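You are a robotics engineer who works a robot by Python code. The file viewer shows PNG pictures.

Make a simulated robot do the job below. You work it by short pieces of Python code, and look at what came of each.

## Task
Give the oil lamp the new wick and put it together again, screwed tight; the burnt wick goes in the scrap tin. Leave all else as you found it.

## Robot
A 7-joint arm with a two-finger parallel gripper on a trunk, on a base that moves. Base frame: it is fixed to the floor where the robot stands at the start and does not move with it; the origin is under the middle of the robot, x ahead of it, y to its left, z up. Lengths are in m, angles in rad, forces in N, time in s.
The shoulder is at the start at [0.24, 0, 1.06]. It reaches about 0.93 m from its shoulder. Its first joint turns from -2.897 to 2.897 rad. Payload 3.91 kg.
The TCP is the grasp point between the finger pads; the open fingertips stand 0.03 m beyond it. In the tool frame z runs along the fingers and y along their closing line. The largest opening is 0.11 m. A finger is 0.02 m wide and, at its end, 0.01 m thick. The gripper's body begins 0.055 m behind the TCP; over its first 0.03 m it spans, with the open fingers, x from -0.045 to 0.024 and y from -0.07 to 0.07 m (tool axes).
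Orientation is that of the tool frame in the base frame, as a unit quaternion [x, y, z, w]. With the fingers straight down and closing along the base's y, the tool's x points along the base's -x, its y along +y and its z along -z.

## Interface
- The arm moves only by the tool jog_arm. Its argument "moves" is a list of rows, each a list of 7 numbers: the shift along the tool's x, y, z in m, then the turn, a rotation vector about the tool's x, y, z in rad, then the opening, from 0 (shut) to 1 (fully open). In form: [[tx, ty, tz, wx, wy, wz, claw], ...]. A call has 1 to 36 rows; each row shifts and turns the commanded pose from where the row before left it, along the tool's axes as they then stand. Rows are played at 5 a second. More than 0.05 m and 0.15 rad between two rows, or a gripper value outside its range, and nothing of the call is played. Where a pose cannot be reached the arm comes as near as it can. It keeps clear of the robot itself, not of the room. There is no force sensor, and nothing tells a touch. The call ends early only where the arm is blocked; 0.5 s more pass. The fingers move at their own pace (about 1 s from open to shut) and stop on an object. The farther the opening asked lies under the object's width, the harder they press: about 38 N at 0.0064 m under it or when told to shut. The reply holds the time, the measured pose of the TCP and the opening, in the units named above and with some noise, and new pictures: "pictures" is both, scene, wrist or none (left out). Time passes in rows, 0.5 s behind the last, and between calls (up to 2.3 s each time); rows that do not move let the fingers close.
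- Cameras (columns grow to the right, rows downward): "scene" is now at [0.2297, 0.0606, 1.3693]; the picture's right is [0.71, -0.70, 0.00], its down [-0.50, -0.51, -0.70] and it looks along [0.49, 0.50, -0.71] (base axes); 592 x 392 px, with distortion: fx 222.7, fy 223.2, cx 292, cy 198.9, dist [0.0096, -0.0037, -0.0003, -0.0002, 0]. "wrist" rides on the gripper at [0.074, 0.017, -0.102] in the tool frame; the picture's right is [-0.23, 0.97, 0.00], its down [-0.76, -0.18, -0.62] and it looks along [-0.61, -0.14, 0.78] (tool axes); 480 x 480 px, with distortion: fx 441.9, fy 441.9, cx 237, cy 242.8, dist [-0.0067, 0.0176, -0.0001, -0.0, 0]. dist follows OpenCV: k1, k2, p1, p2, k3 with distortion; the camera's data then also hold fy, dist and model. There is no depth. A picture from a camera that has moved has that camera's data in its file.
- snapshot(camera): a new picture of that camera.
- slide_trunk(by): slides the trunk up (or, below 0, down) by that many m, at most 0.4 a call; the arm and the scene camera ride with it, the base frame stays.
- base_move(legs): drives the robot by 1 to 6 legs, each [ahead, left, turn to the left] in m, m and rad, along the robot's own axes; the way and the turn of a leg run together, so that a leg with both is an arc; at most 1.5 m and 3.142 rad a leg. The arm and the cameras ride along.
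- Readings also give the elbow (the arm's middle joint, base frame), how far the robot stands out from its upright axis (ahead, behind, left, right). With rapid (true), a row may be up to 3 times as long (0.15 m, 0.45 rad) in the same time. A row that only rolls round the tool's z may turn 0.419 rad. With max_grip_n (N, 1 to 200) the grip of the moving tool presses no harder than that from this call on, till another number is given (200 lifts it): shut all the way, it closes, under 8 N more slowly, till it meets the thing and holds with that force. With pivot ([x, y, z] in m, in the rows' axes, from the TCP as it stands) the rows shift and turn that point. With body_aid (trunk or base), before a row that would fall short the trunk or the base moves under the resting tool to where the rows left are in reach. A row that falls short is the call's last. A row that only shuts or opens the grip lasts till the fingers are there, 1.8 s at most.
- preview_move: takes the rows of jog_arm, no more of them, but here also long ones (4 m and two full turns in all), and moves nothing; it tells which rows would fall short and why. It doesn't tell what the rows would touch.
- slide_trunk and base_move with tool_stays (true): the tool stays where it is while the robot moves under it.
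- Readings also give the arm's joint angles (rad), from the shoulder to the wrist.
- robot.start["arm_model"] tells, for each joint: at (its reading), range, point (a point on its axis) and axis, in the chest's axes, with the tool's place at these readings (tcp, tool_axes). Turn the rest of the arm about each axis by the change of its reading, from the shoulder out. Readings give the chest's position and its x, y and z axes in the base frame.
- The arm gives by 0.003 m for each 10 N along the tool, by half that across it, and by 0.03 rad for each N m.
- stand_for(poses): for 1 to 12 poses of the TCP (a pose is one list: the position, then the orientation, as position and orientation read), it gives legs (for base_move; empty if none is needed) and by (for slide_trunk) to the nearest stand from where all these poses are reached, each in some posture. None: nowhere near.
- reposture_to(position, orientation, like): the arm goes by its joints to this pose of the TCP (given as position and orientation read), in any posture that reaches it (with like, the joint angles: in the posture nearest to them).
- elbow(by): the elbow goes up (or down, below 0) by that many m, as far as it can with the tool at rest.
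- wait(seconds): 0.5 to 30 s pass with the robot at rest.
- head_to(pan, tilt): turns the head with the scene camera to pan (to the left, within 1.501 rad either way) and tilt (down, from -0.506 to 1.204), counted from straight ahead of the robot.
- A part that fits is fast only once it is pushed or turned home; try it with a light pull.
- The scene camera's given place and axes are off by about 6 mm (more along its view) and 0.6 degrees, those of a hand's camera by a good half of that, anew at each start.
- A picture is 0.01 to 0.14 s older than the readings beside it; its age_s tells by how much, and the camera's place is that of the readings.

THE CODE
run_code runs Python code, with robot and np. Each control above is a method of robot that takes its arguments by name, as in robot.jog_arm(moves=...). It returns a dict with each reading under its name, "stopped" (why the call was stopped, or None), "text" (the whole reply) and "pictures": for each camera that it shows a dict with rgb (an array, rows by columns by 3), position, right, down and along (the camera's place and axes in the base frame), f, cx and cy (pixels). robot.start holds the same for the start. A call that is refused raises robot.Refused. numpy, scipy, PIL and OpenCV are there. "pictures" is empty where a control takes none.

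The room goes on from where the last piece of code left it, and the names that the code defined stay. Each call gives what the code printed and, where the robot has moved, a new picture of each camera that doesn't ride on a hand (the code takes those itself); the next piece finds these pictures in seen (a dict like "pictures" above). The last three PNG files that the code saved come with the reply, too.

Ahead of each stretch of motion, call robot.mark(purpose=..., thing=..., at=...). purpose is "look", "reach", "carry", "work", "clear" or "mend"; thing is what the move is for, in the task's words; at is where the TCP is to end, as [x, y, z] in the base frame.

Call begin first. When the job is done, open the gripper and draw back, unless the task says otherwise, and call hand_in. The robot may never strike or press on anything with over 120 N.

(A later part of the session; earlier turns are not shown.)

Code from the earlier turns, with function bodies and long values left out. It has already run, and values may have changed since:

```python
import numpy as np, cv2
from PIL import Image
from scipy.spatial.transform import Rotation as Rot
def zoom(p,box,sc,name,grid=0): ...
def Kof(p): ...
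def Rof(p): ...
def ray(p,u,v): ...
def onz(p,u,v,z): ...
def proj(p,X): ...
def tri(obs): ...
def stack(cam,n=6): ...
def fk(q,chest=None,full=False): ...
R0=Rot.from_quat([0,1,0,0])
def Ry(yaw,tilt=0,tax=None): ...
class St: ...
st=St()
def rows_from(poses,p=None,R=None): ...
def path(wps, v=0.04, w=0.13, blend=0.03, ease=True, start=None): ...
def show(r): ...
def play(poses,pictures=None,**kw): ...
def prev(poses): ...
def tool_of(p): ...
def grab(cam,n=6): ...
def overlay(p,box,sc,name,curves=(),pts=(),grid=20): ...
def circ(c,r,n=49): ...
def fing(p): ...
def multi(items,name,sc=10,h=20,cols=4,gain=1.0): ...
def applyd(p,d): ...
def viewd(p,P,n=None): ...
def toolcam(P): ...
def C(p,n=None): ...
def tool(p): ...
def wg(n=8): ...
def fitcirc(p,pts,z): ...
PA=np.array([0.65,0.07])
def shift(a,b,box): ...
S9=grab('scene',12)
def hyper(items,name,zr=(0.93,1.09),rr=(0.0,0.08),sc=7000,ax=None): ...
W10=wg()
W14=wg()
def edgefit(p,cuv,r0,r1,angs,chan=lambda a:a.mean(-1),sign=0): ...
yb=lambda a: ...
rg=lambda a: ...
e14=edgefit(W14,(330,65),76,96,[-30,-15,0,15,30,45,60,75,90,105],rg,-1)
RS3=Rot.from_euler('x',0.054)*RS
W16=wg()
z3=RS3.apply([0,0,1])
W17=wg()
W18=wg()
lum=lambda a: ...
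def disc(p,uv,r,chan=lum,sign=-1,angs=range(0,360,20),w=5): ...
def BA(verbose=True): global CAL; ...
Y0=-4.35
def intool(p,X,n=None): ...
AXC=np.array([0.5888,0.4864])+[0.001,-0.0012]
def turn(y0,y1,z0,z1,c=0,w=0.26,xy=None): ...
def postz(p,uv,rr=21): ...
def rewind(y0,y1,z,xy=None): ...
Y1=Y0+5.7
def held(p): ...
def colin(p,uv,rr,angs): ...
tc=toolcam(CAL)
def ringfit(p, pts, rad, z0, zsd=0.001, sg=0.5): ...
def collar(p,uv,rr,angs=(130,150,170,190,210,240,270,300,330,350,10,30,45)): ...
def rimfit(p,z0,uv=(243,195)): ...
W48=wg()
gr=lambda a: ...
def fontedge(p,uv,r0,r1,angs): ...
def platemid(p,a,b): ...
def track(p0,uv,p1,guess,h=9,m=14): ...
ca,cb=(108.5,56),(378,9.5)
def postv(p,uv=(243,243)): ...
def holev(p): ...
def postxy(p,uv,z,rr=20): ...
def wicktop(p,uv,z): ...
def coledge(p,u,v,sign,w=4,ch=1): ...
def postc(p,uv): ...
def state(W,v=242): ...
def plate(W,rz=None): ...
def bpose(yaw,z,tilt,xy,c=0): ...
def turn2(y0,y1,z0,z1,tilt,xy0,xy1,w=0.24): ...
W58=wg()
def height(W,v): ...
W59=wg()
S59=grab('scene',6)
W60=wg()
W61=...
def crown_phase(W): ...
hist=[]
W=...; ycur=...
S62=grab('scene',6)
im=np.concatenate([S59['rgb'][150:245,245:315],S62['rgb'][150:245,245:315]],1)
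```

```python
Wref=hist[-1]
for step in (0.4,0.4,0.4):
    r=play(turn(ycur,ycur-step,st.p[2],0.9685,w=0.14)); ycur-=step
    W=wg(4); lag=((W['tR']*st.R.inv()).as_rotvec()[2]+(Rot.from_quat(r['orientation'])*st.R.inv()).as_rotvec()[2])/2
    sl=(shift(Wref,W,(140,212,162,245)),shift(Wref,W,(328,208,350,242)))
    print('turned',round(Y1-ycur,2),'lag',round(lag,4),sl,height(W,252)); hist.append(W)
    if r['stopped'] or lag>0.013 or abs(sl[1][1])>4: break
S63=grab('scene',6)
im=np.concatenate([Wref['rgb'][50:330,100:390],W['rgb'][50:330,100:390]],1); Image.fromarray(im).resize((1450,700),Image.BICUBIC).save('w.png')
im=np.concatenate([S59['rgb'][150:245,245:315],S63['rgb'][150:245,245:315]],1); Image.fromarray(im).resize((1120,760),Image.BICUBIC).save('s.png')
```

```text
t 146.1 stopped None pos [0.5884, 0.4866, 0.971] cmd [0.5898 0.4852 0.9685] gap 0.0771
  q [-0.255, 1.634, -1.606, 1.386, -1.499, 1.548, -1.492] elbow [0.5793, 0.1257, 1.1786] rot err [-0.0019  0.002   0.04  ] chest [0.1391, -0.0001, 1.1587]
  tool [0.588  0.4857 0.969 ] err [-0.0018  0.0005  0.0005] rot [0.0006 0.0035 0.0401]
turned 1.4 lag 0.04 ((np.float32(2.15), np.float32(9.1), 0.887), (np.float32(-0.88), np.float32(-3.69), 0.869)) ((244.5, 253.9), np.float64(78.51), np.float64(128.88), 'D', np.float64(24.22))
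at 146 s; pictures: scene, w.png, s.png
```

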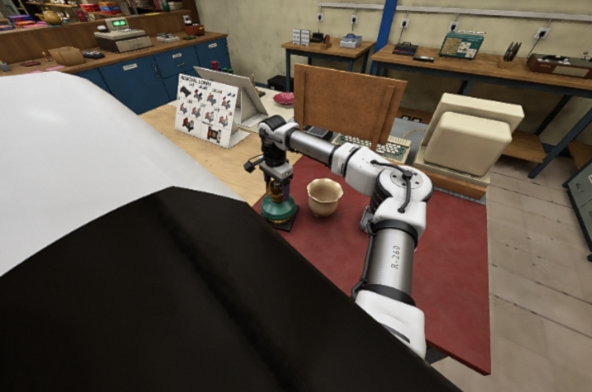

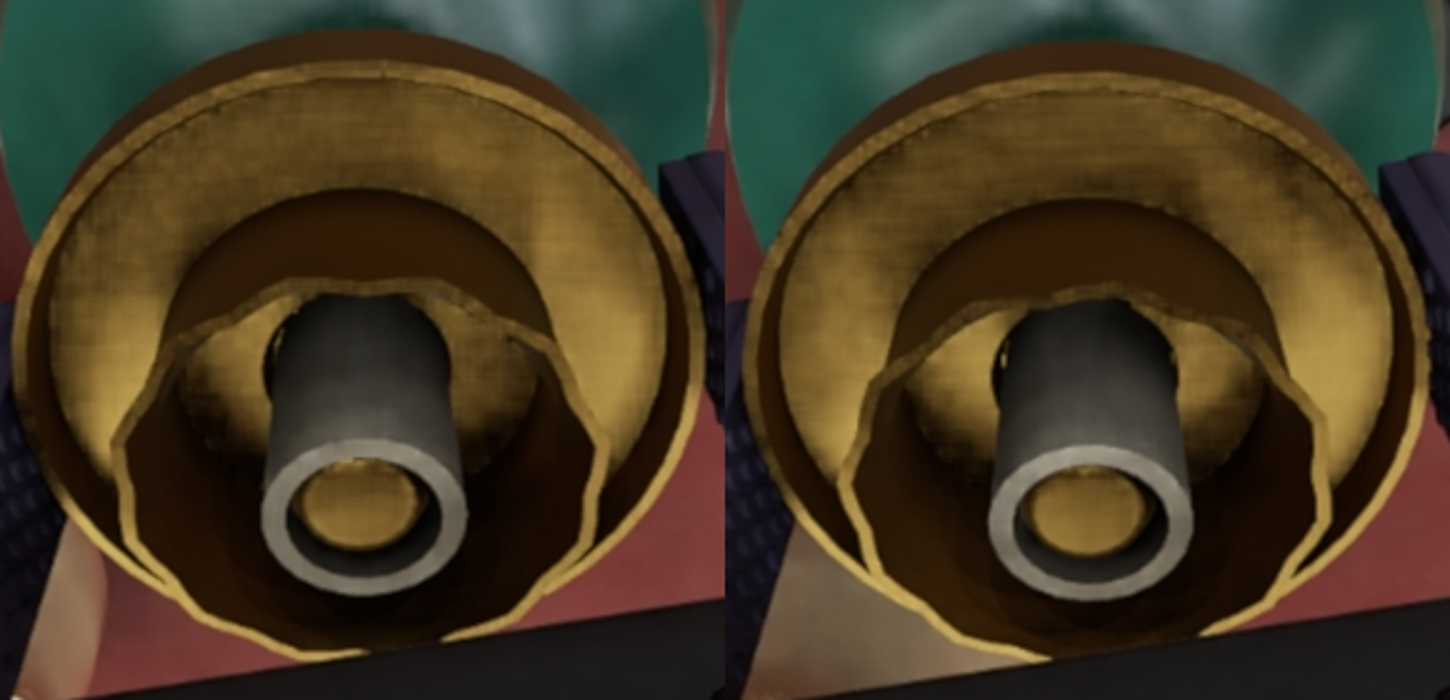

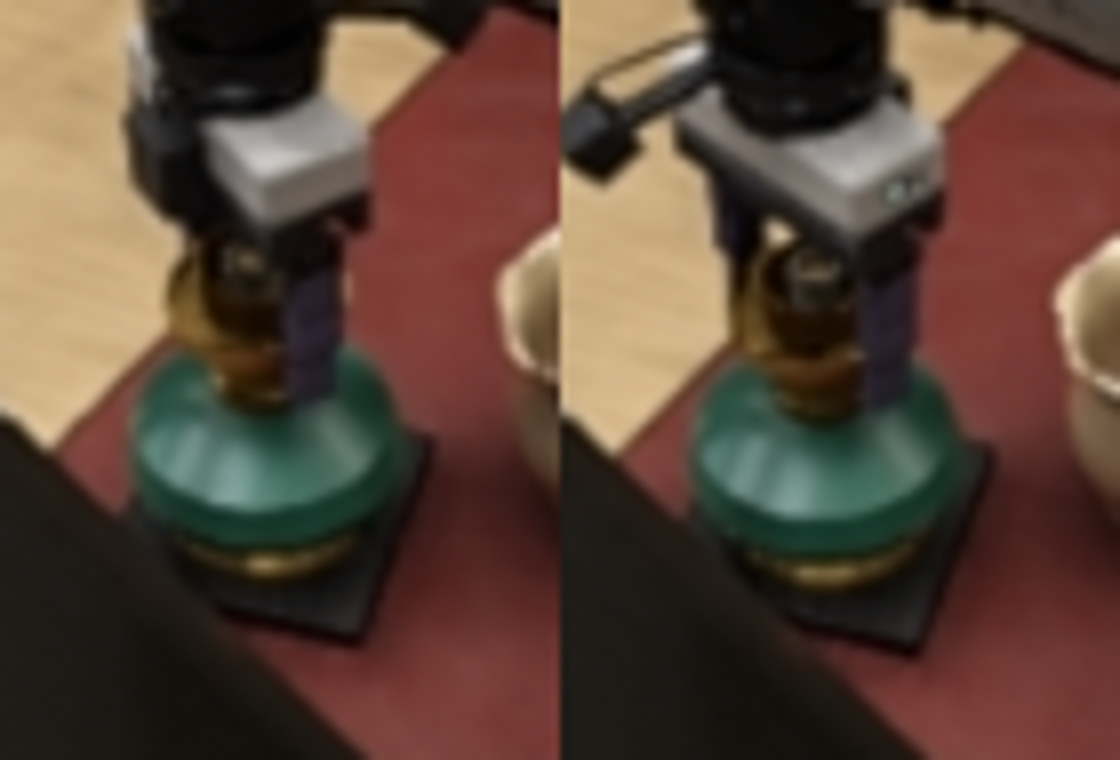

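```python
Wt=hist[-1]
r=play([(st.p,Ry(ycur-0.07),0),(st.p,Ry(ycur-0.14),0)]); ycur-=0.14
W64=wg()
def crownpts(W):
    from scipy.ndimage import map_coordinates, gaussian_filter
    g=gaussian_filter(W['rgb'][...,1].astype(float),0.6); out=[]
    A=np.radians(np.arange(0,360,1.0)); rs=np.arange(0.020,0.030,0.0001)
    P=np.array([[r_*np.cos(a),r_*np.sin(a),-0.0145] for a in A for r_ in rs]); uv=proj(tc,P)
    return map_coordinates(g,[uv[:,1],uv[:,0]],order=1).reshape(len(A),len(rs))
im=np.concatenate([crownpts(W).T for W in (Wref,Wt,W64)],0); Image.fromarray(np.clip(im*1.4,0,255).astype(np.uint8)).resize((1440,600),Image.BICUBIC).save('m.png')
im=np.concatenate([Wt['rgb'][50:330,100:390],W64['rgb'][50:330,100:390]],1); Image.fromarray(im).resize((1450,700),Image.BICUBIC).save('w.png')
```

```text
t 146.9 stopped None pos [0.5878, 0.4868, 0.9698] cmd [0.5898 0.4852 0.9685] gap 0.0781
  q [-0.253, 1.637, -1.609, 1.389, -1.499, 1.543, -1.344] elbow [0.5792, 0.1235, 1.1781] rot err [ 0.0038 -0.0024  0.0338] chest [0.1392, 0.0, 1.1586]
  tool [0.5889 0.4862 0.9698] err [-0.0009  0.001   0.0013] rot [0.0022 0.0006 0.0331]
at 147 s; pictures: scene, m.png, w.png
```

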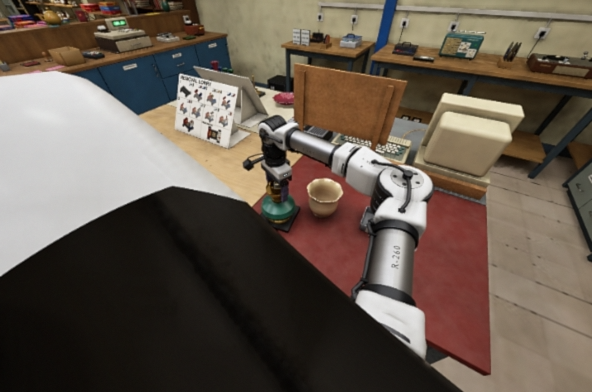

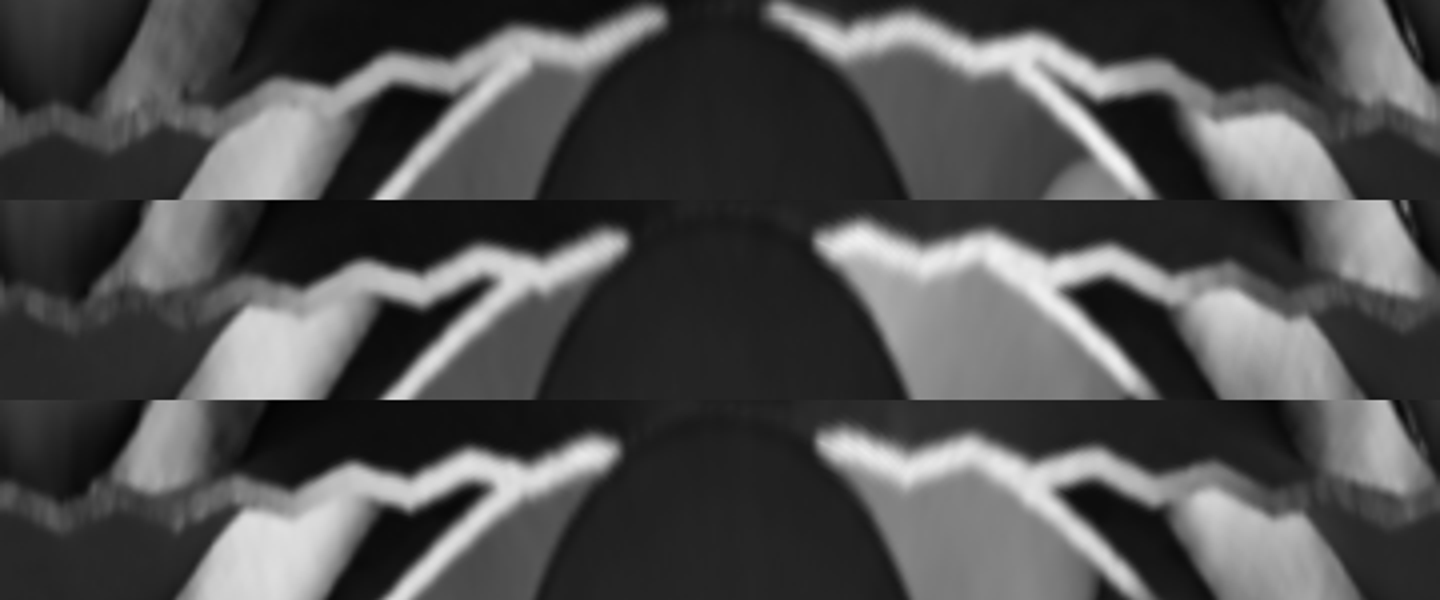

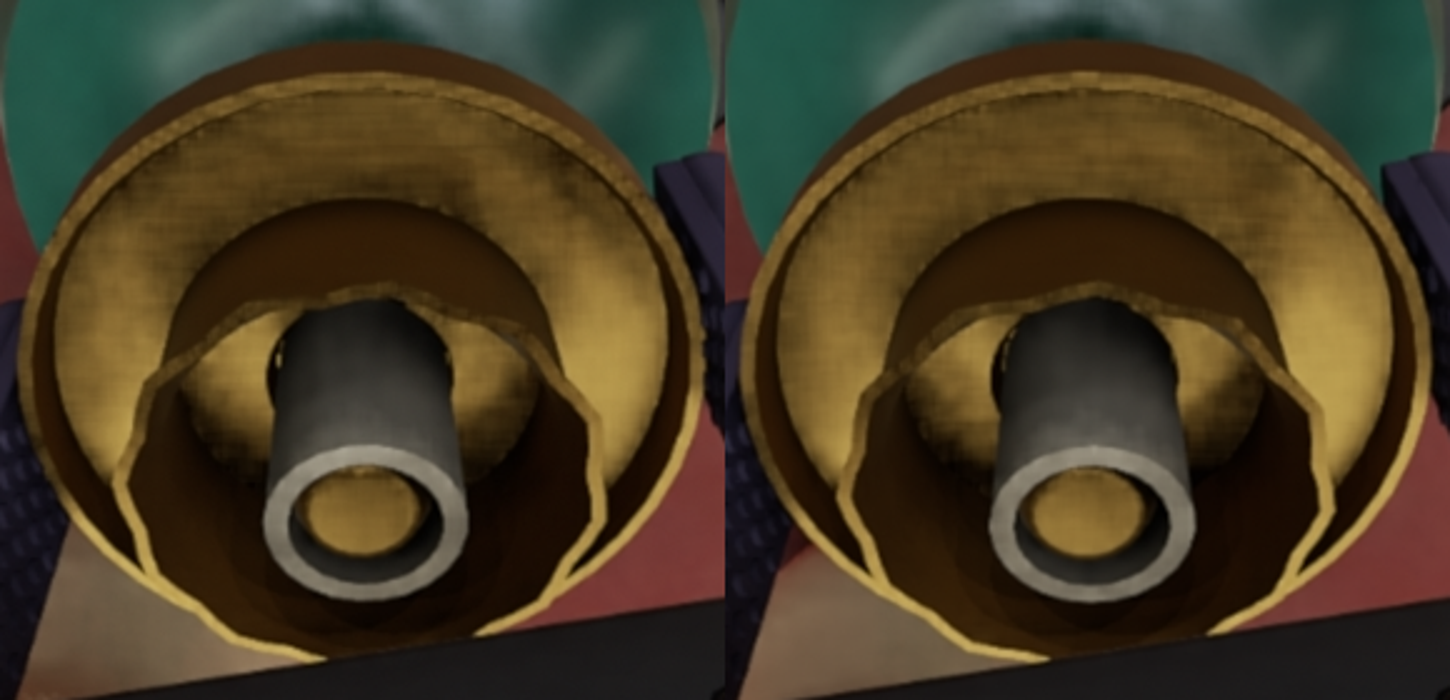

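```python
S64=grab('scene',16)
im=np.concatenate([S['rgb'][190:240,250:305] for S in (S9,S64)],1); Image.fromarray(im).resize((1540,700),Image.BICUBIC).save('s.png')
for box in [(280,220,296,236),(291,200,303,212),(360,200,375,215),(296,140,320,156)]: print(shift(S9,S64,box))
im=np.concatenate([W['rgb'][0:360] for W in (Wt,W64)],1); Image.fromarray(im).resize((1440,540),Image.BICUBIC).save('w.png')
```

```text
(np.float32(-0.76), np.float32(0.36), 0.923)
(np.float32(0.75), np.float32(0.96), 0.903)
(np.float32(-0.03), np.float32(-0.01), 0.407)
(np.float32(-5.0), np.float32(5.37), 0.869)
at 147 s; pictures: s.png, w.png
```

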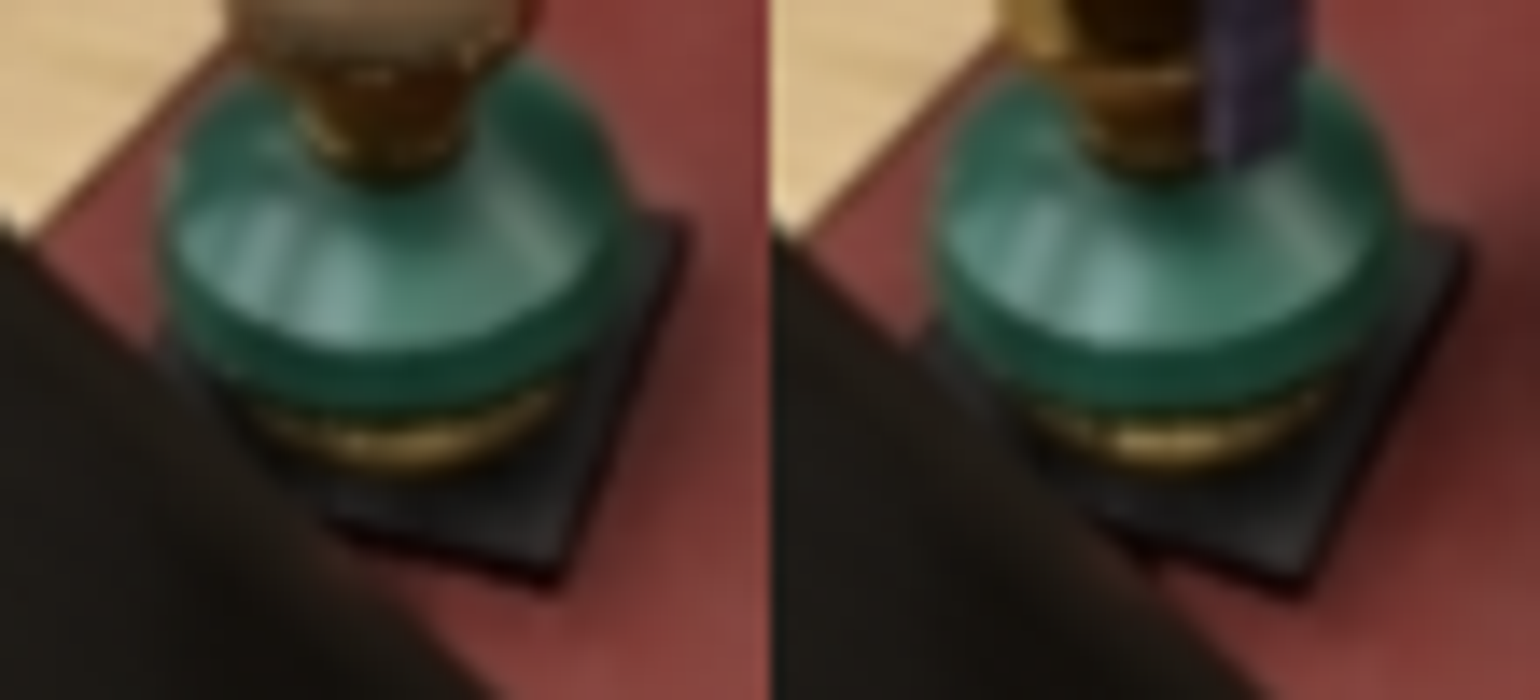

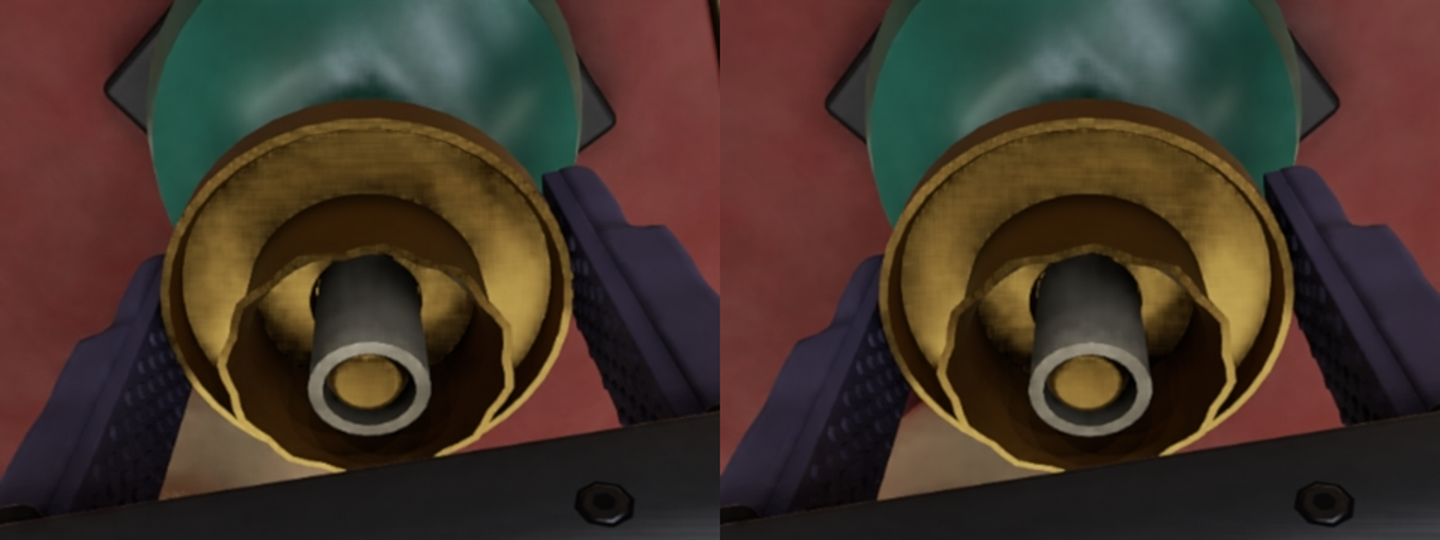

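```python
d0=CAL['p3']-CAL['p1']; print('first',np.degrees(np.arctan2(d0[1],d0[0])),(CAL['p3']+CAL['p1'])/2)
for W,a,b in [(Wt,(71,60),(409,80)),(W64,(71.5,69),(411.5,69.5))]:
    A,B=onz(C(W),*a,0.831),onz(C(W),*b,0.831); d=B-A; print(np.degrees(np.arctan2(d[1],d[0])),(A+B)/2,np.linalg.norm(d))
for W in (W48,W58,W61):
    pa,pb=proj(C(W),[CAL['p1']+CAL['p3']-CAL['p2'],CAL['p2']]); ta,tb=track(W48,ca,W,pa),track(W48,cb,W,pb)
    A,B=onz(C(W),*ta[0],0.831),onz(C(W),*tb[0],0.831); d=B-A; print('earlier',np.degrees(np.arctan2(d[1],d[0]))-90,(A+B)/2)
```

```text
first 73.83730421786471 [0.58924065 0.48664764 0.83095725]
73.09671274302657 [0.58863961 0.48644214 0.831     ] 0.17851551288638884
67.84337883785882 [0.58973649 0.48671647 0.831     ] 0.17965306623931715
earlier 73.36440189728705 [0.59023404 0.48643198 0.831     ]
earlier 73.43382062825151 [0.5887001 0.4862527 0.831    ]
earlier 73.38446695401387 [0.59003172 0.48541726 0.831     ]
at 147 s; pictures: none, as the robot has not moved
```

```python
robot.mark(purpose='clear',thing='lamp burner',at=[0.589,0.486,1.04])
p=st.p.copy(); R=st.R
r=play([(p,R,0.68),(p,R,0.9),(p,R,0.9),(p,R,0.9)]+path([([*AXC,1.035],Ry(-0.1),0.9)],v=0.03,start=(p,R,0.9)))
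W65=wg()
PG=np.array([0.7272,0.3322,0.9032])
robot.mark(purpose='reach',thing='lamp shade',at=PG.round(3).tolist())
r=play(path([([0.70,0.345,1.03],RS3,0.36),(PG-0.078*z3,RS3,0.33)],v=0.04,blend=0.03))
W66=wg()
overlay(C(W65),(80,0,400,300),3,'w.png',[],[CAL['post']])
im=np.concatenate([W['rgb'][0:300,150:480] for W in (W17,W66)],1); Image.fromarray(im).resize((1320,600),Image.BICUBIC).save('w2.png')
for W in (W17,W66):
    e=edgefit(W,(312,42),42,66,[-20,0,20,45,70,90,110,135,160,180],lambda a:a[...,1],1)
    print(fitcirc(C(W),e,0.821))
```

```text
t 149.4 stopped None pos [0.59, 0.4859, 1.0353] cmd [0.5898 0.4852 1.035 ] gap 0.0988
  q [-0.257, 1.723, -1.541, 1.367, -1.429, 1.628, -1.408] elbow [0.5749, 0.1252, 1.2133] rot err [ 0.0019 -0.0021 -0.004 ] chest [0.1392, 0.0, 1.1586]
  tool [0.5894 0.485  1.0352] err [-0.0004 -0.0002  0.0002] rot [ 0.003  -0.001  -0.0023]
t 151.4 stopped None pos [0.7285, 0.3213, 0.9836] cmd [0.7275 0.3219 0.9805] gap 0.0361
  q [0.216, 1.602, -1.534, 1.52, -1.506, 1.482, -1.883] elbow [0.5992, -0.0457, 1.1712] rot err [-0.0003 -0.0066 -0.0001] chest [0.1392, 0.0001, 1.1586]
  tool [0.7277 0.3216 0.9836] err [ 0.0002 -0.0003  0.0031] rot [ 0.0003 -0.0017  0.0013]
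(array([0.7259011 , 0.38542453]), np.float64(0.0330852365711295))
(array([0.72443935, 0.38785365]), np.float64(0.0332981584023557))
at 151 s; pictures: scene, w.png, w2.png
```

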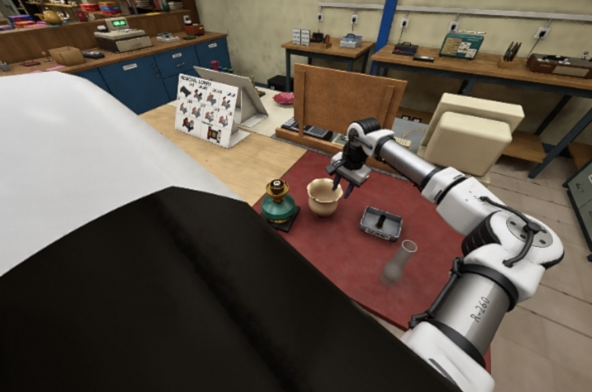

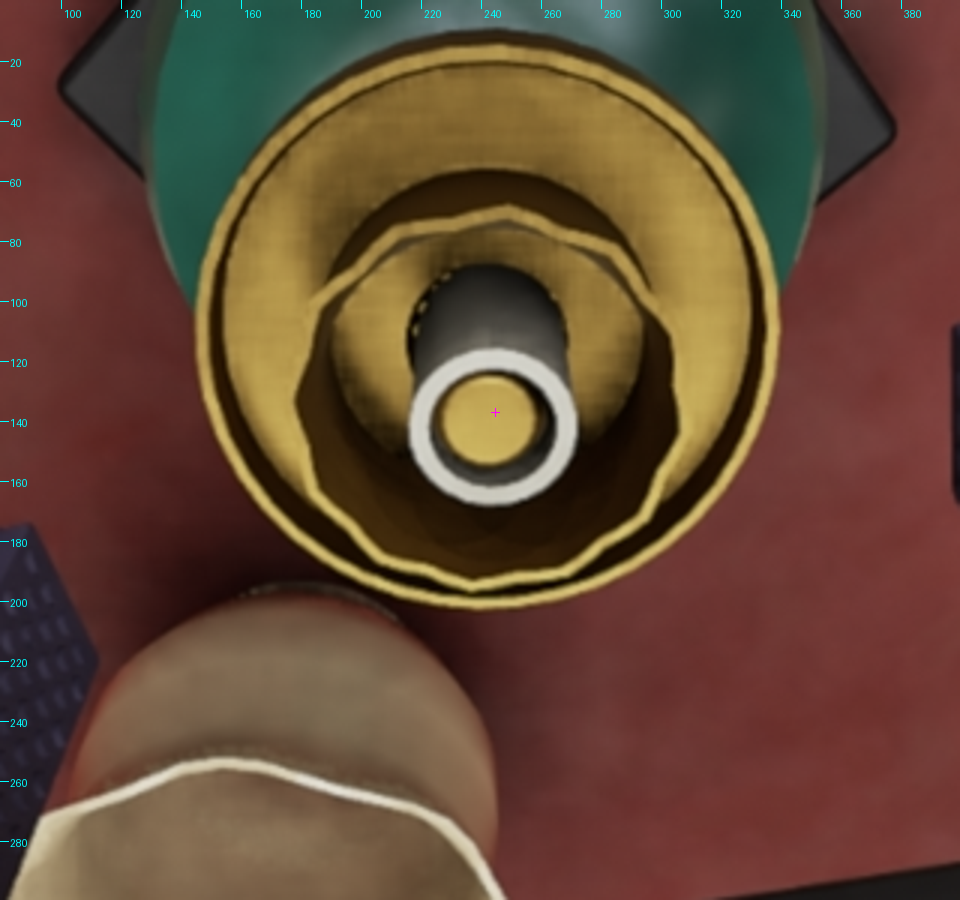

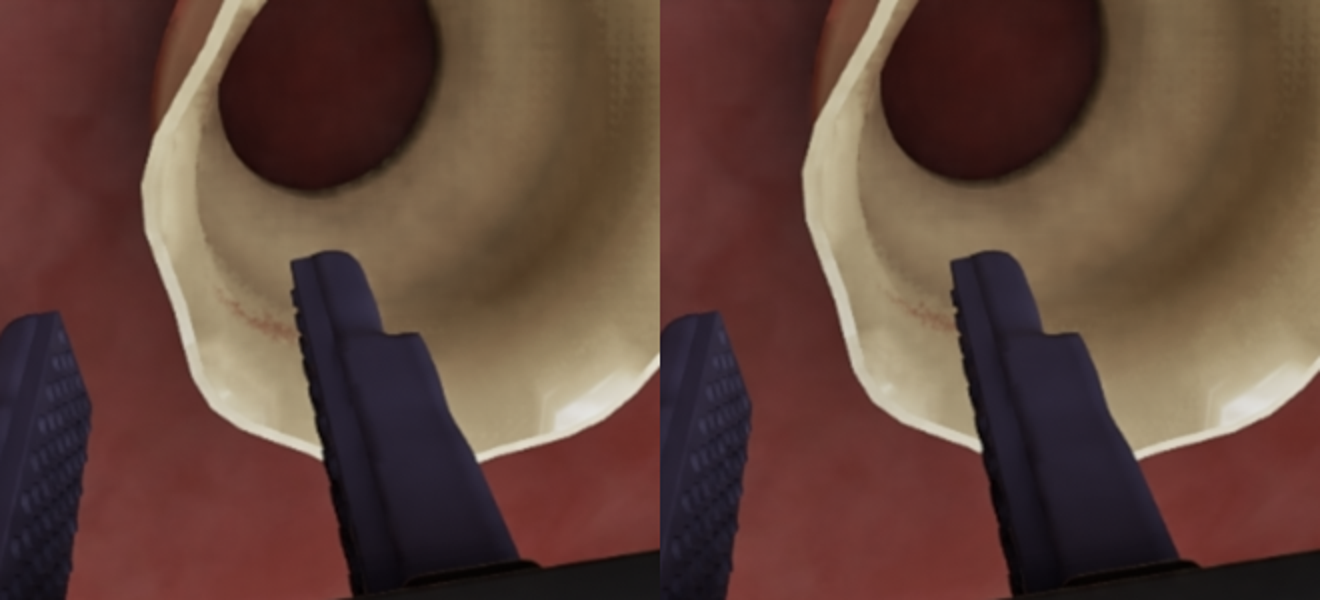

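```python
g=edgefit(W65,(242,108),88,104,[0,25,50,75,100,125,150,175,200,340],lambda a:a[...,1]-a[...,2],-1)
print('gal',fitcirc(C(W65),g,0.9639)); 
e=edgefit(W65,(242.5,139.5),11,18,range(0,360,20),lambda a:a[...,0]-a[...,2],-1); print('post',fitcirc(C(W65),e,0.982))
g18=edgefit(W18,(242,96),84,97,[0,25,50,75,100,125,150,175,200],lambda a:a[...,1]-a[...,2],-1); e18=edgefit(W18,(242.3,124),11,18,range(0,360,20),lambda a:a[...,0]-a[...,2],-1)
print('first: gal',fitcirc(C(W18),g18,0.9639),'post',fitcirc(C(W18),e18,0.982))
P=PG+[-0.0007,0.0003,-0.0015]
r=play(path([(P,RS3,0.28)],v=0.025)+[(P,RS3,0.18),(P,RS3,0.13),(P,RS3,0.0),(P,RS3,0.0),(P,RS3,0.0),(P,RS3,0.0)],max_grip_n=22)
W67=wg()
print(shift(W16,W67,(300,12,345,45)),shift(W16,W67,(380,60,425,130)))
im=np.concatenate([W['rgb'][0:320,150:450] for W in (W16,W67)],1); Image.fromarray(im).resize((1500,800),Image.BICUBIC).save('w.png')
```

```text
gal (array([0.5896189 , 0.48545792]), np.float64(0.03934782461541352))
post (array([0.58980587, 0.48535596]), np.float64(0.0060467556070711555))
first: gal (array([0.58801097, 0.4874335 ]), np.float64(0.03958226634128968)) post (array([0.58829796, 0.48773736]), np.float64(0.0060980822010751855))
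t 154.7 stopped None pos [0.7256, 0.3324, 0.9036] cmd [0.7265 0.3325 0.9017] gap 0.0106
  q [0.185, 1.504, -1.634, 1.492, -1.595, 1.379, -1.881] elbow [0.5979, -0.0319, 1.1338] rot err [-0.0044 -0.0005 -0.0017] chest [0.1392, 0.0, 1.1586]
  tool [0.7249 0.3317 0.9025] err [-0.0016 -0.0008  0.0008] rot [-0.0041  0.002   0.0001]
(np.float32(-10.98), np.float32(7.03), 0.983) (np.float32(1.04), np.float32(1.14), 0.997)
at 155 s; pictures: scene, w.png
```

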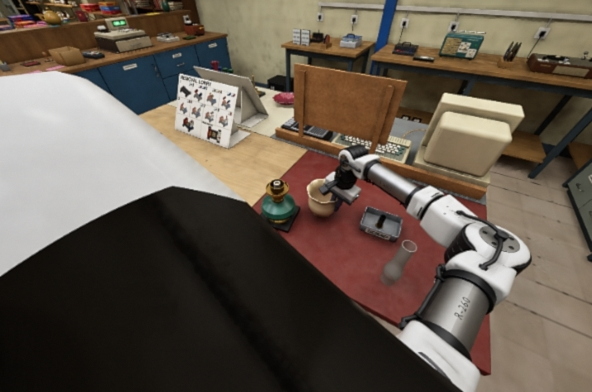

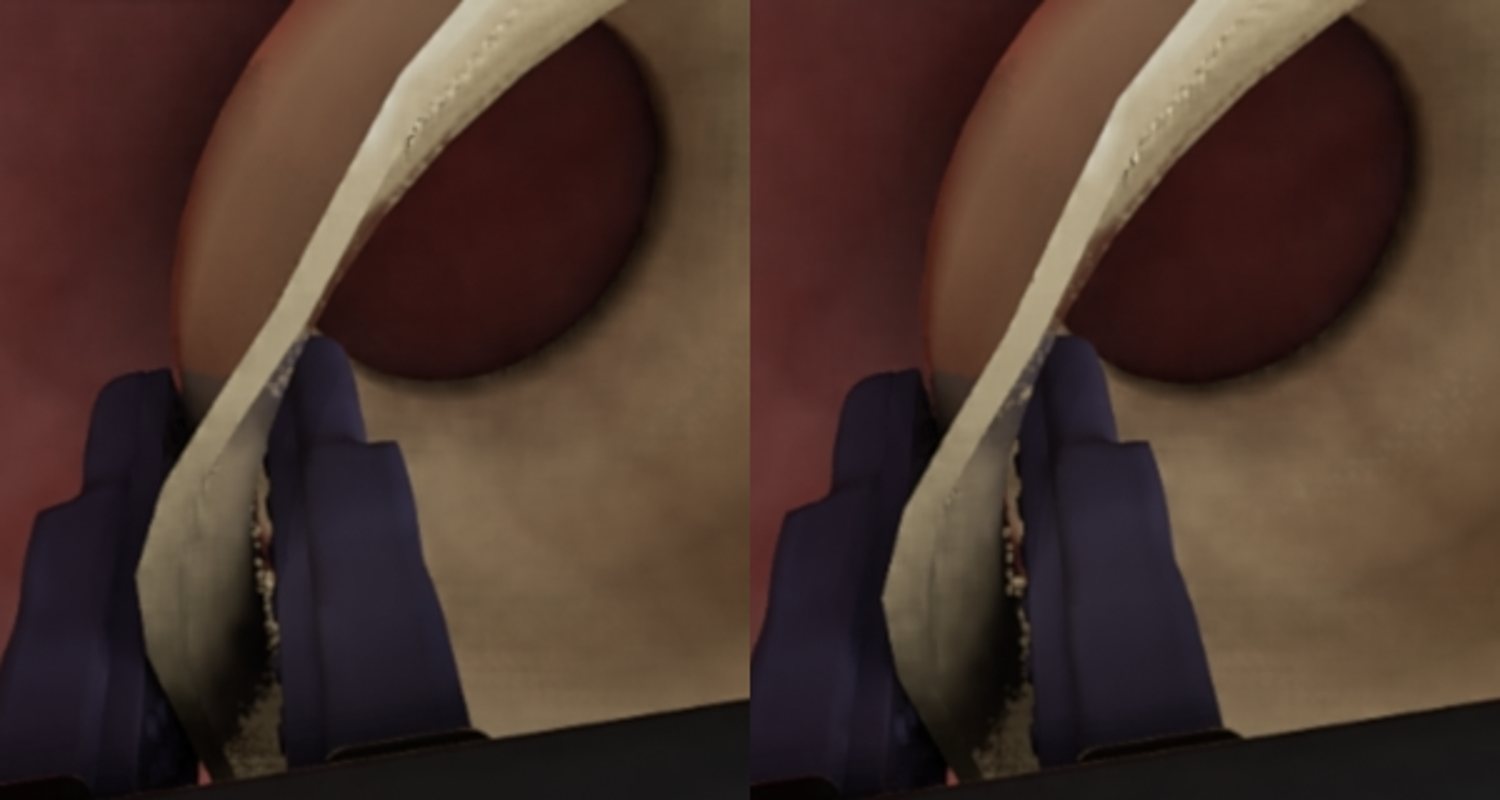

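```python
def shadefoot(W):
    e=edgefit(W,(330,65),74,98,[-30,-15,0,15,30,45,60,75,90,105],lambda a:a[...,0]-a[...,1],-1); return e
e14b=e14
c_,r_=fitcirc(C(W14),e14b,W14['tp'][2]-0.0845)
off14=W14['tR'].inv().apply(np.array([*c_,W14['tp'][2]-0.0845])-W14['tp']); print(off14,r_, RS3.apply(off14))
AX=np.array([0.5895,0.4860])
PSH=AX-RS3.apply(off14)[:2]; print(PSH)
robot.mark(purpose='carry',thing='lamp shade',at=[*PSH.round(3).tolist(),1.042])
ps=path([([P[0]-0.002,P[1],1.02],RS3,0),([0.70,0.35,1.098],RS3,0),([*PSH,1.098],RS3,0)],v=0.035,blend=0.03)
ps+=path([([*PSH,1.056],RS3,0)],v=0.015,start=ps[-1])
r=play(ps)
W68=wg(); S68=grab('scene',8)
overlay(C(W68),(240,0,440,200),5,'w.png',[circ([*AX,0.9639],0.0394),circ([*AX,0.9639],0.0374)],[[*AX,0.982]],grid=10)
overlay(C(S68),(245,130,315,235),9,'s.png',[],grid=5)
```

```text
[-2.24236239e-05  4.18213184e-02  8.95003634e-02] 0.03268392521827216 [-0.0021025   0.05323686 -0.08319107]
[0.5916025  0.43276314]
t 158.4 stopped None pos [0.5914, 0.4352, 1.0563] cmd [0.5916 0.4328 1.056 ] gap 0.0105
  q [-0.033, 1.733, -1.463, 1.618, -1.414, 1.534, -1.517] elbow [0.5919, 0.0458, 1.2219] rot err [ 0.0017 -0.0005  0.0004] chest [0.1404, 0.0001, 1.1565]
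  tool [0.5922 0.4335 1.0565] err [0.0006 0.0007 0.0005] rot [ 0.0016  0.0001 -0.0018]
at 158 s; pictures: scene, w.png, s.png
```

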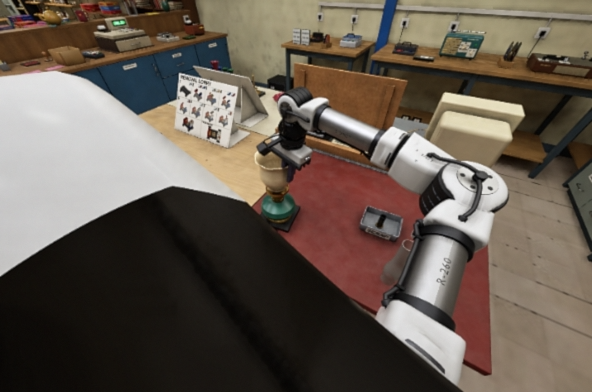

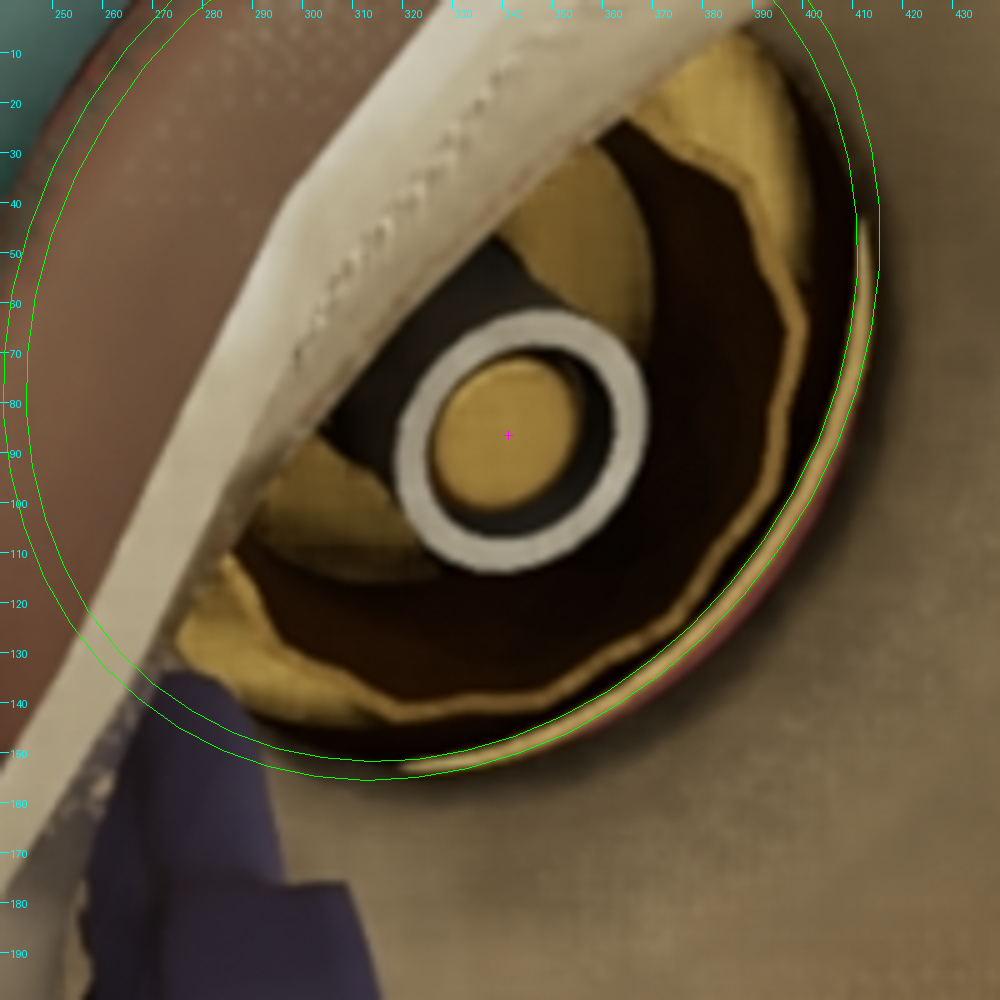

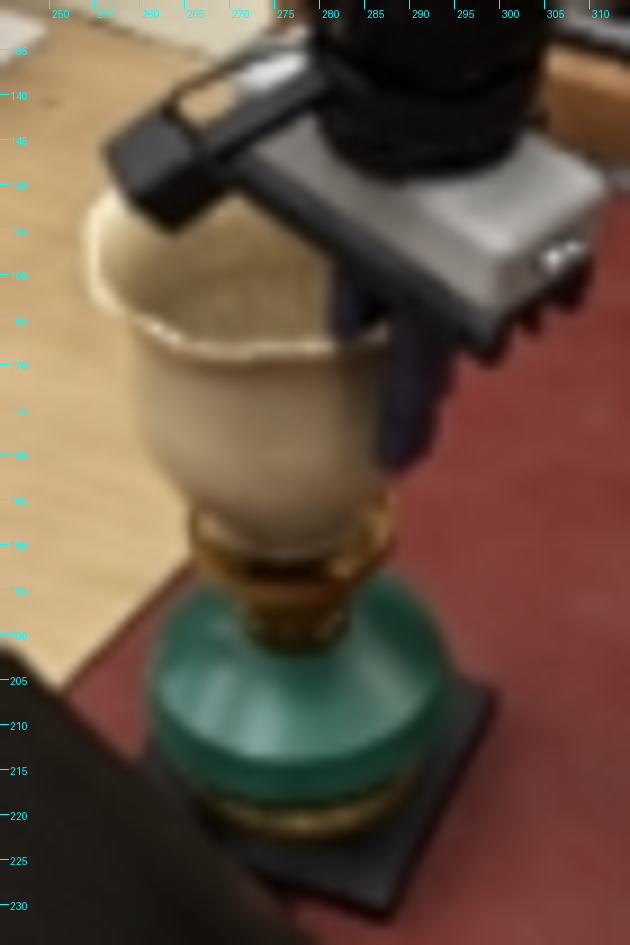

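```python
e=edgefit(W68,(340.5,86),10,18,range(0,360,20),lambda a:a[...,0]-a[...,2],-1); pc=fitcirc(C(W68),e,0.982); print('post',pc)
e67=edgefit(W67,(330,65),76,96,[-30,-15,0,15,30,45,60,75,90,105],lambda a:a[...,1],1)
e16=edgefit(W16,(330,65),76,96,[-30,-15,0,15,30,45,60,75,90,105],lambda a:a[...,1],1)
e68=edgefit(W68,(330,65),80,92,[20,30,45,60,70],lambda a:a[...,0]-a[...,1],-1)
rad=lambda E:np.round([np.hypot(u-330,v-65) for u,v in E],1)
print(rad(e14b),rad(e16),rad(e67),rad(e68),rad(edgefit(W14,(330,65),80,92,[20,30,45,60,70],lambda a:a[...,0]-a[...,1],-1)))
for dz in (0.082,0.083,0.084):
    print(dz,fitcirc(C(W68),e14b,W68['tp'][2]-dz),fitcirc(C(W68),np.array(e14b)+[1,1.1],W68['tp'][2]-dz))
print(shift(W67,W68,(290,15,335,55)))
```

```text
post (array([0.58951778, 0.48574885]), np.float64(0.005993724664325552))
[84.2 83.6 82.8 81.2 80.6 80.8 82.2 84.2 86.6 87.8] [87.6 89.8 86.2 82.  80.6 87.8 82.2 84.6 86.8 88.2] [87.6 89.4 88.2 91.4 89.8 88.8 83.8 86.2 91.6 89.2] [82.2 82.  82.2 84.  85.4] [80.6 80.6 80.8 82.2 83.8]
0.082 (array([0.58990993, 0.48703573]), np.float64(0.03233576154259696)) (array([0.59053567, 0.48745774]), np.float64(0.03239302971240381))
0.083 (array([0.59028682, 0.48733647]), np.float64(0.03251162478054543)) (array([0.59091596, 0.48776078]), np.float64(0.0325692044125311))
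0.084 (array([0.59066371, 0.48763721]), np.float64(0.032687488018513164)) (array([0.59129625, 0.48806382]), np.float64(0.03274537911264742))
(np.float32(-0.12), np.float32(-0.14), 0.993)
at 158 s; pictures: none, as the robot has not moved
```

```python
PSH2=PSH+[-0.0012,-0.0015]
r=play([([*PSH2,z],RS3,0) for z in (1.054,1.0515,1.0495)])
W69=wg()
def shadeoff(W,uv):
    e=edgefit(W,uv,10,18.5,range(0,360,20),lambda a:a[...,0]-a[...,2],-1); pc=fitcirc(C(W),e,0.982)
    f=fitcirc(C(W),np.array(e14b)+[1,1.1],W['tp'][2]-0.083); return pc,f,(f[0]-pc[0]).round(4)
print(shadeoff(W69,tuple(proj(C(W69),[0.5895,0.4857,0.982])[0])))
zoom(W69,(240,0,440,200),5,'w.png',10)
```

```text
t 159.4 stopped None pos [0.5906, 0.4322, 1.0506] cmd [0.5904 0.4313 1.0495] gap 0.0105
  q [-0.026, 1.724, -1.471, 1.635, -1.422, 1.525, -1.508] elbow [0.5936, 0.0453, 1.2153] rot err [ 0.0017 -0.0005  0.0004] chest [0.1404, 0.0001, 1.1565]
  tool [0.5913 0.4307 1.0498] err [ 0.0009 -0.0005  0.0003] rot [ 0.0023  0.0015 -0.0005]
((array([0.5908499 , 0.48547724]), np.float64(0.005904754275067394)), (array([0.58990404, 0.48512164]), np.float64(0.03257771254840524)), array([-0.0009, -0.0004]))
at 159 s; pictures: scene, w.png
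```

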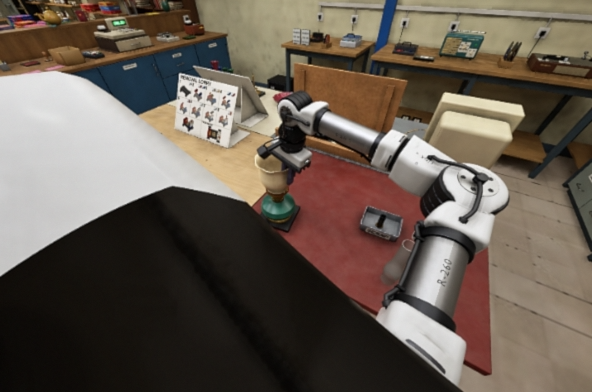

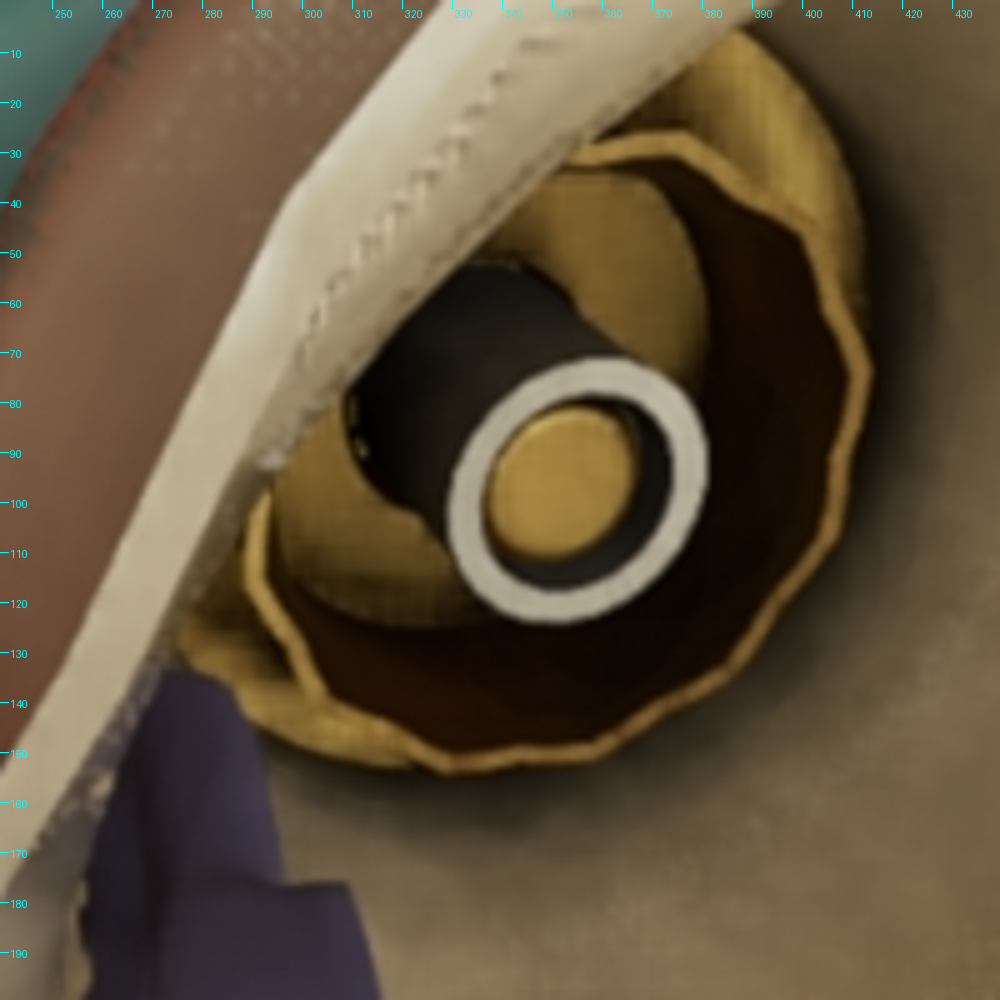

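```python
PSH3=PSH2+[0.0006,0.0002]
r=play([([*PSH3,z],RS3,0) for z in (1.048,1.0455,1.043,1.041,1.039)])
W70=wg(); S70=grab('scene',8)
print(shadeoff(W70,tuple(proj(C(W70),[0.5897,0.4857,0.982])[0])), shift(W69,W70,(290,15,335,55)))
zoom(W70,(240,0,440,200),5,'w.png',10)
```

```text
t 160.6 stopped None pos [0.5912, 0.4311, 1.0418] cmd [0.591  0.4315 1.039 ] gap 0.0106
  q [-0.024, 1.714, -1.482, 1.642, -1.435, 1.511, -1.506] elbow [0.5953, 0.0445, 1.2149] rot err [ 0.0037 -0.0005  0.0004] chest [0.1401, -0.0002, 1.1567]
  tool [0.5904 0.4307 1.0411] err [-0.0006 -0.0008  0.0021] rot [ 0.0039  0.0005 -0.0004]
((array([0.58979033, 0.48539433]), np.float64(0.00593892419799116)), (array([0.58911877, 0.48527748]), np.float64(0.032578702126910296)), array([-0.0007, -0.0001])) (np.float32(-0.07), np.float32(-0.13), 0.987)
at 161 s; pictures: scene, w.png
```

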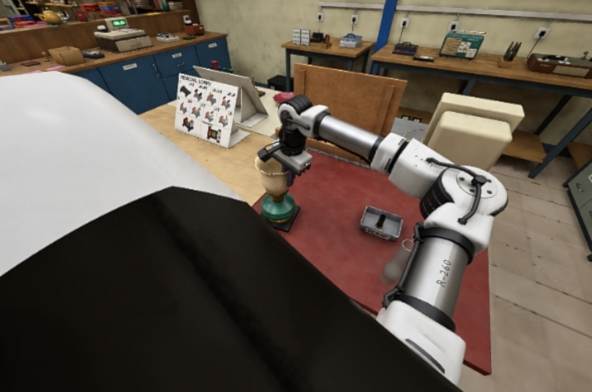

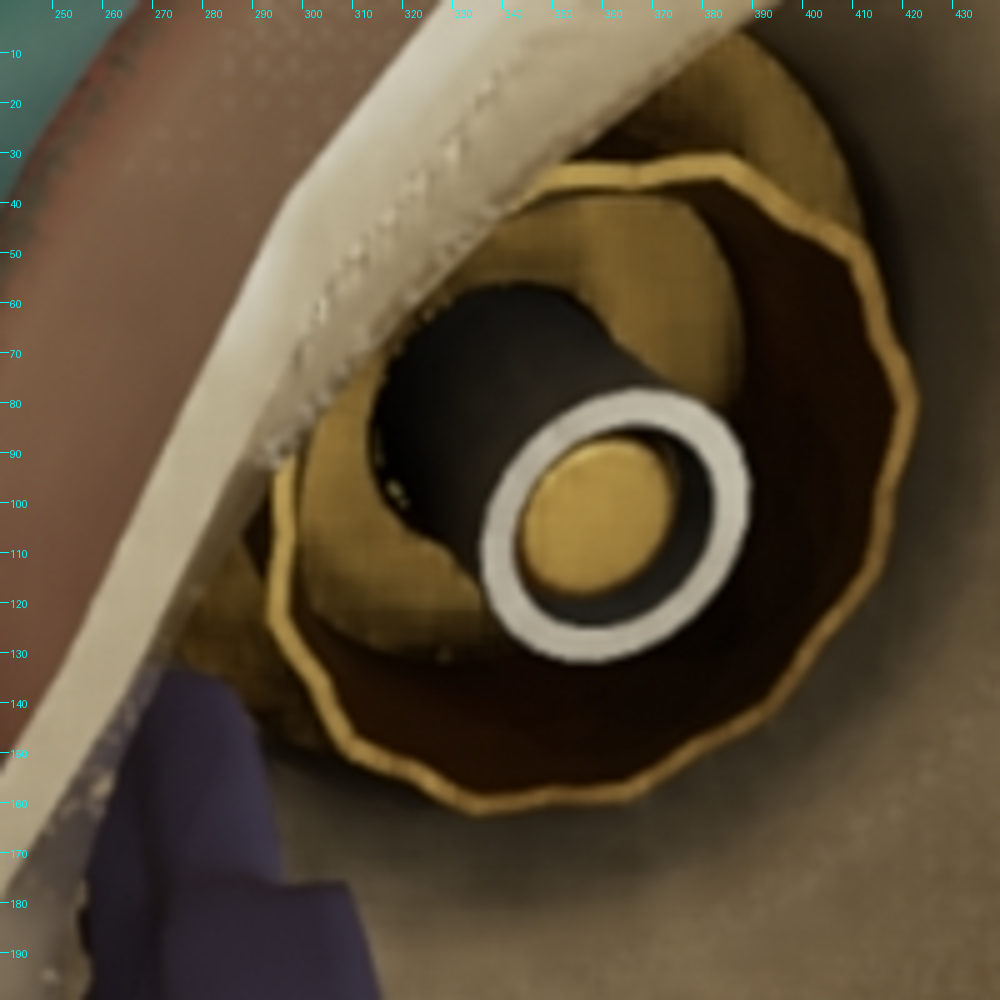

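```python
robot.mark(purpose='clear',thing='lamp shade',at=[0.591,0.421,1.12])
p=np.array([*PSH3,1.0405])
r=play([(p,RS3,0.05),(p,RS3,0.33),(p,RS3,0.33),(p,RS3,0.33)]+path([(p-0.082*z3,RS3,0.33)],v=0.025,start=(p,RS3,0.33)))
W71=wg()
ce=edgefit(W10,(236.7,131.5),36,48,range(0,360,30),lambda a:a[...,1],-1); cc=fitcirc(C(W10),ce,0.999); print(cc)
CP=(cc[0]+PA+[0.0003,-0.0008])/2
robot.mark(purpose='reach',thing='lamp chimney',at=[0.65,0.069,0.974])
r=play(path([([0.61,0.32,1.125],R0,0.5),([*CP,1.075],R0,0.52),([*CP,1.045],R0,0.52)],v=0.04,blend=0.03))
W72=wg(); S72=grab('scene',12)
ce=edgefit(W72,tuple(proj(C(W72),[*CP,0.999])[0]),38,52,range(0,360,30),lambda a:a[...,1],-1); c72=ringfit(W72,ce,0.0171,W72['tp'][2]-0.999); print(c72)
overlay(C(W72),(130,0,350,220),4,'w.png',[circ([*CP,0.999],0.0171)])
im=np.concatenate([S['rgb'][140:235,245:305] for S in (S9,S72)],1); Image.fromarray(im).resize((1200,950),Image.BICUBIC).save('s.png')
```

```text
t 163.2 stopped None pos [0.5911, 0.4193, 1.123] cmd [0.5913 0.4206 1.1218] gap 0.0367
  q [-0.009, 1.817, -1.374, 1.595, -1.325, 1.618, -1.534] elbow [0.5865, 0.0388, 1.2508] rot err [ 0.0037 -0.0005  0.0004] chest [0.1403, -0.0, 1.1566]
  tool [0.5924 0.4183 1.1238] err [ 0.0011 -0.0023  0.002 ] rot [0.0045 0.001  0.0001]
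(array([0.65064892, 0.06833192]), np.float64(0.017098925629538755))
t 166.2 stopped None pos [0.6487, 0.0674, 1.047] cmd [0.6505 0.0688 1.045 ] gap 0.0565
  q [0.89, 1.702, -1.381, 2.077, -1.36, 1.67, -1.93] elbow [0.4901, -0.2549, 1.2076] rot err [0.002 0.004 0.   ] chest [0.14, 0.0003, 1.1554]
  tool [0.6488 0.0678 1.0472] err [-0.0017 -0.0009  0.0022] rot [ 0.0019  0.0043 -0.001 ]
(array([-0.0017,  0.0009,  0.0479]), 0.25)
at 166 s; pictures: scene, w.png, s.png
```

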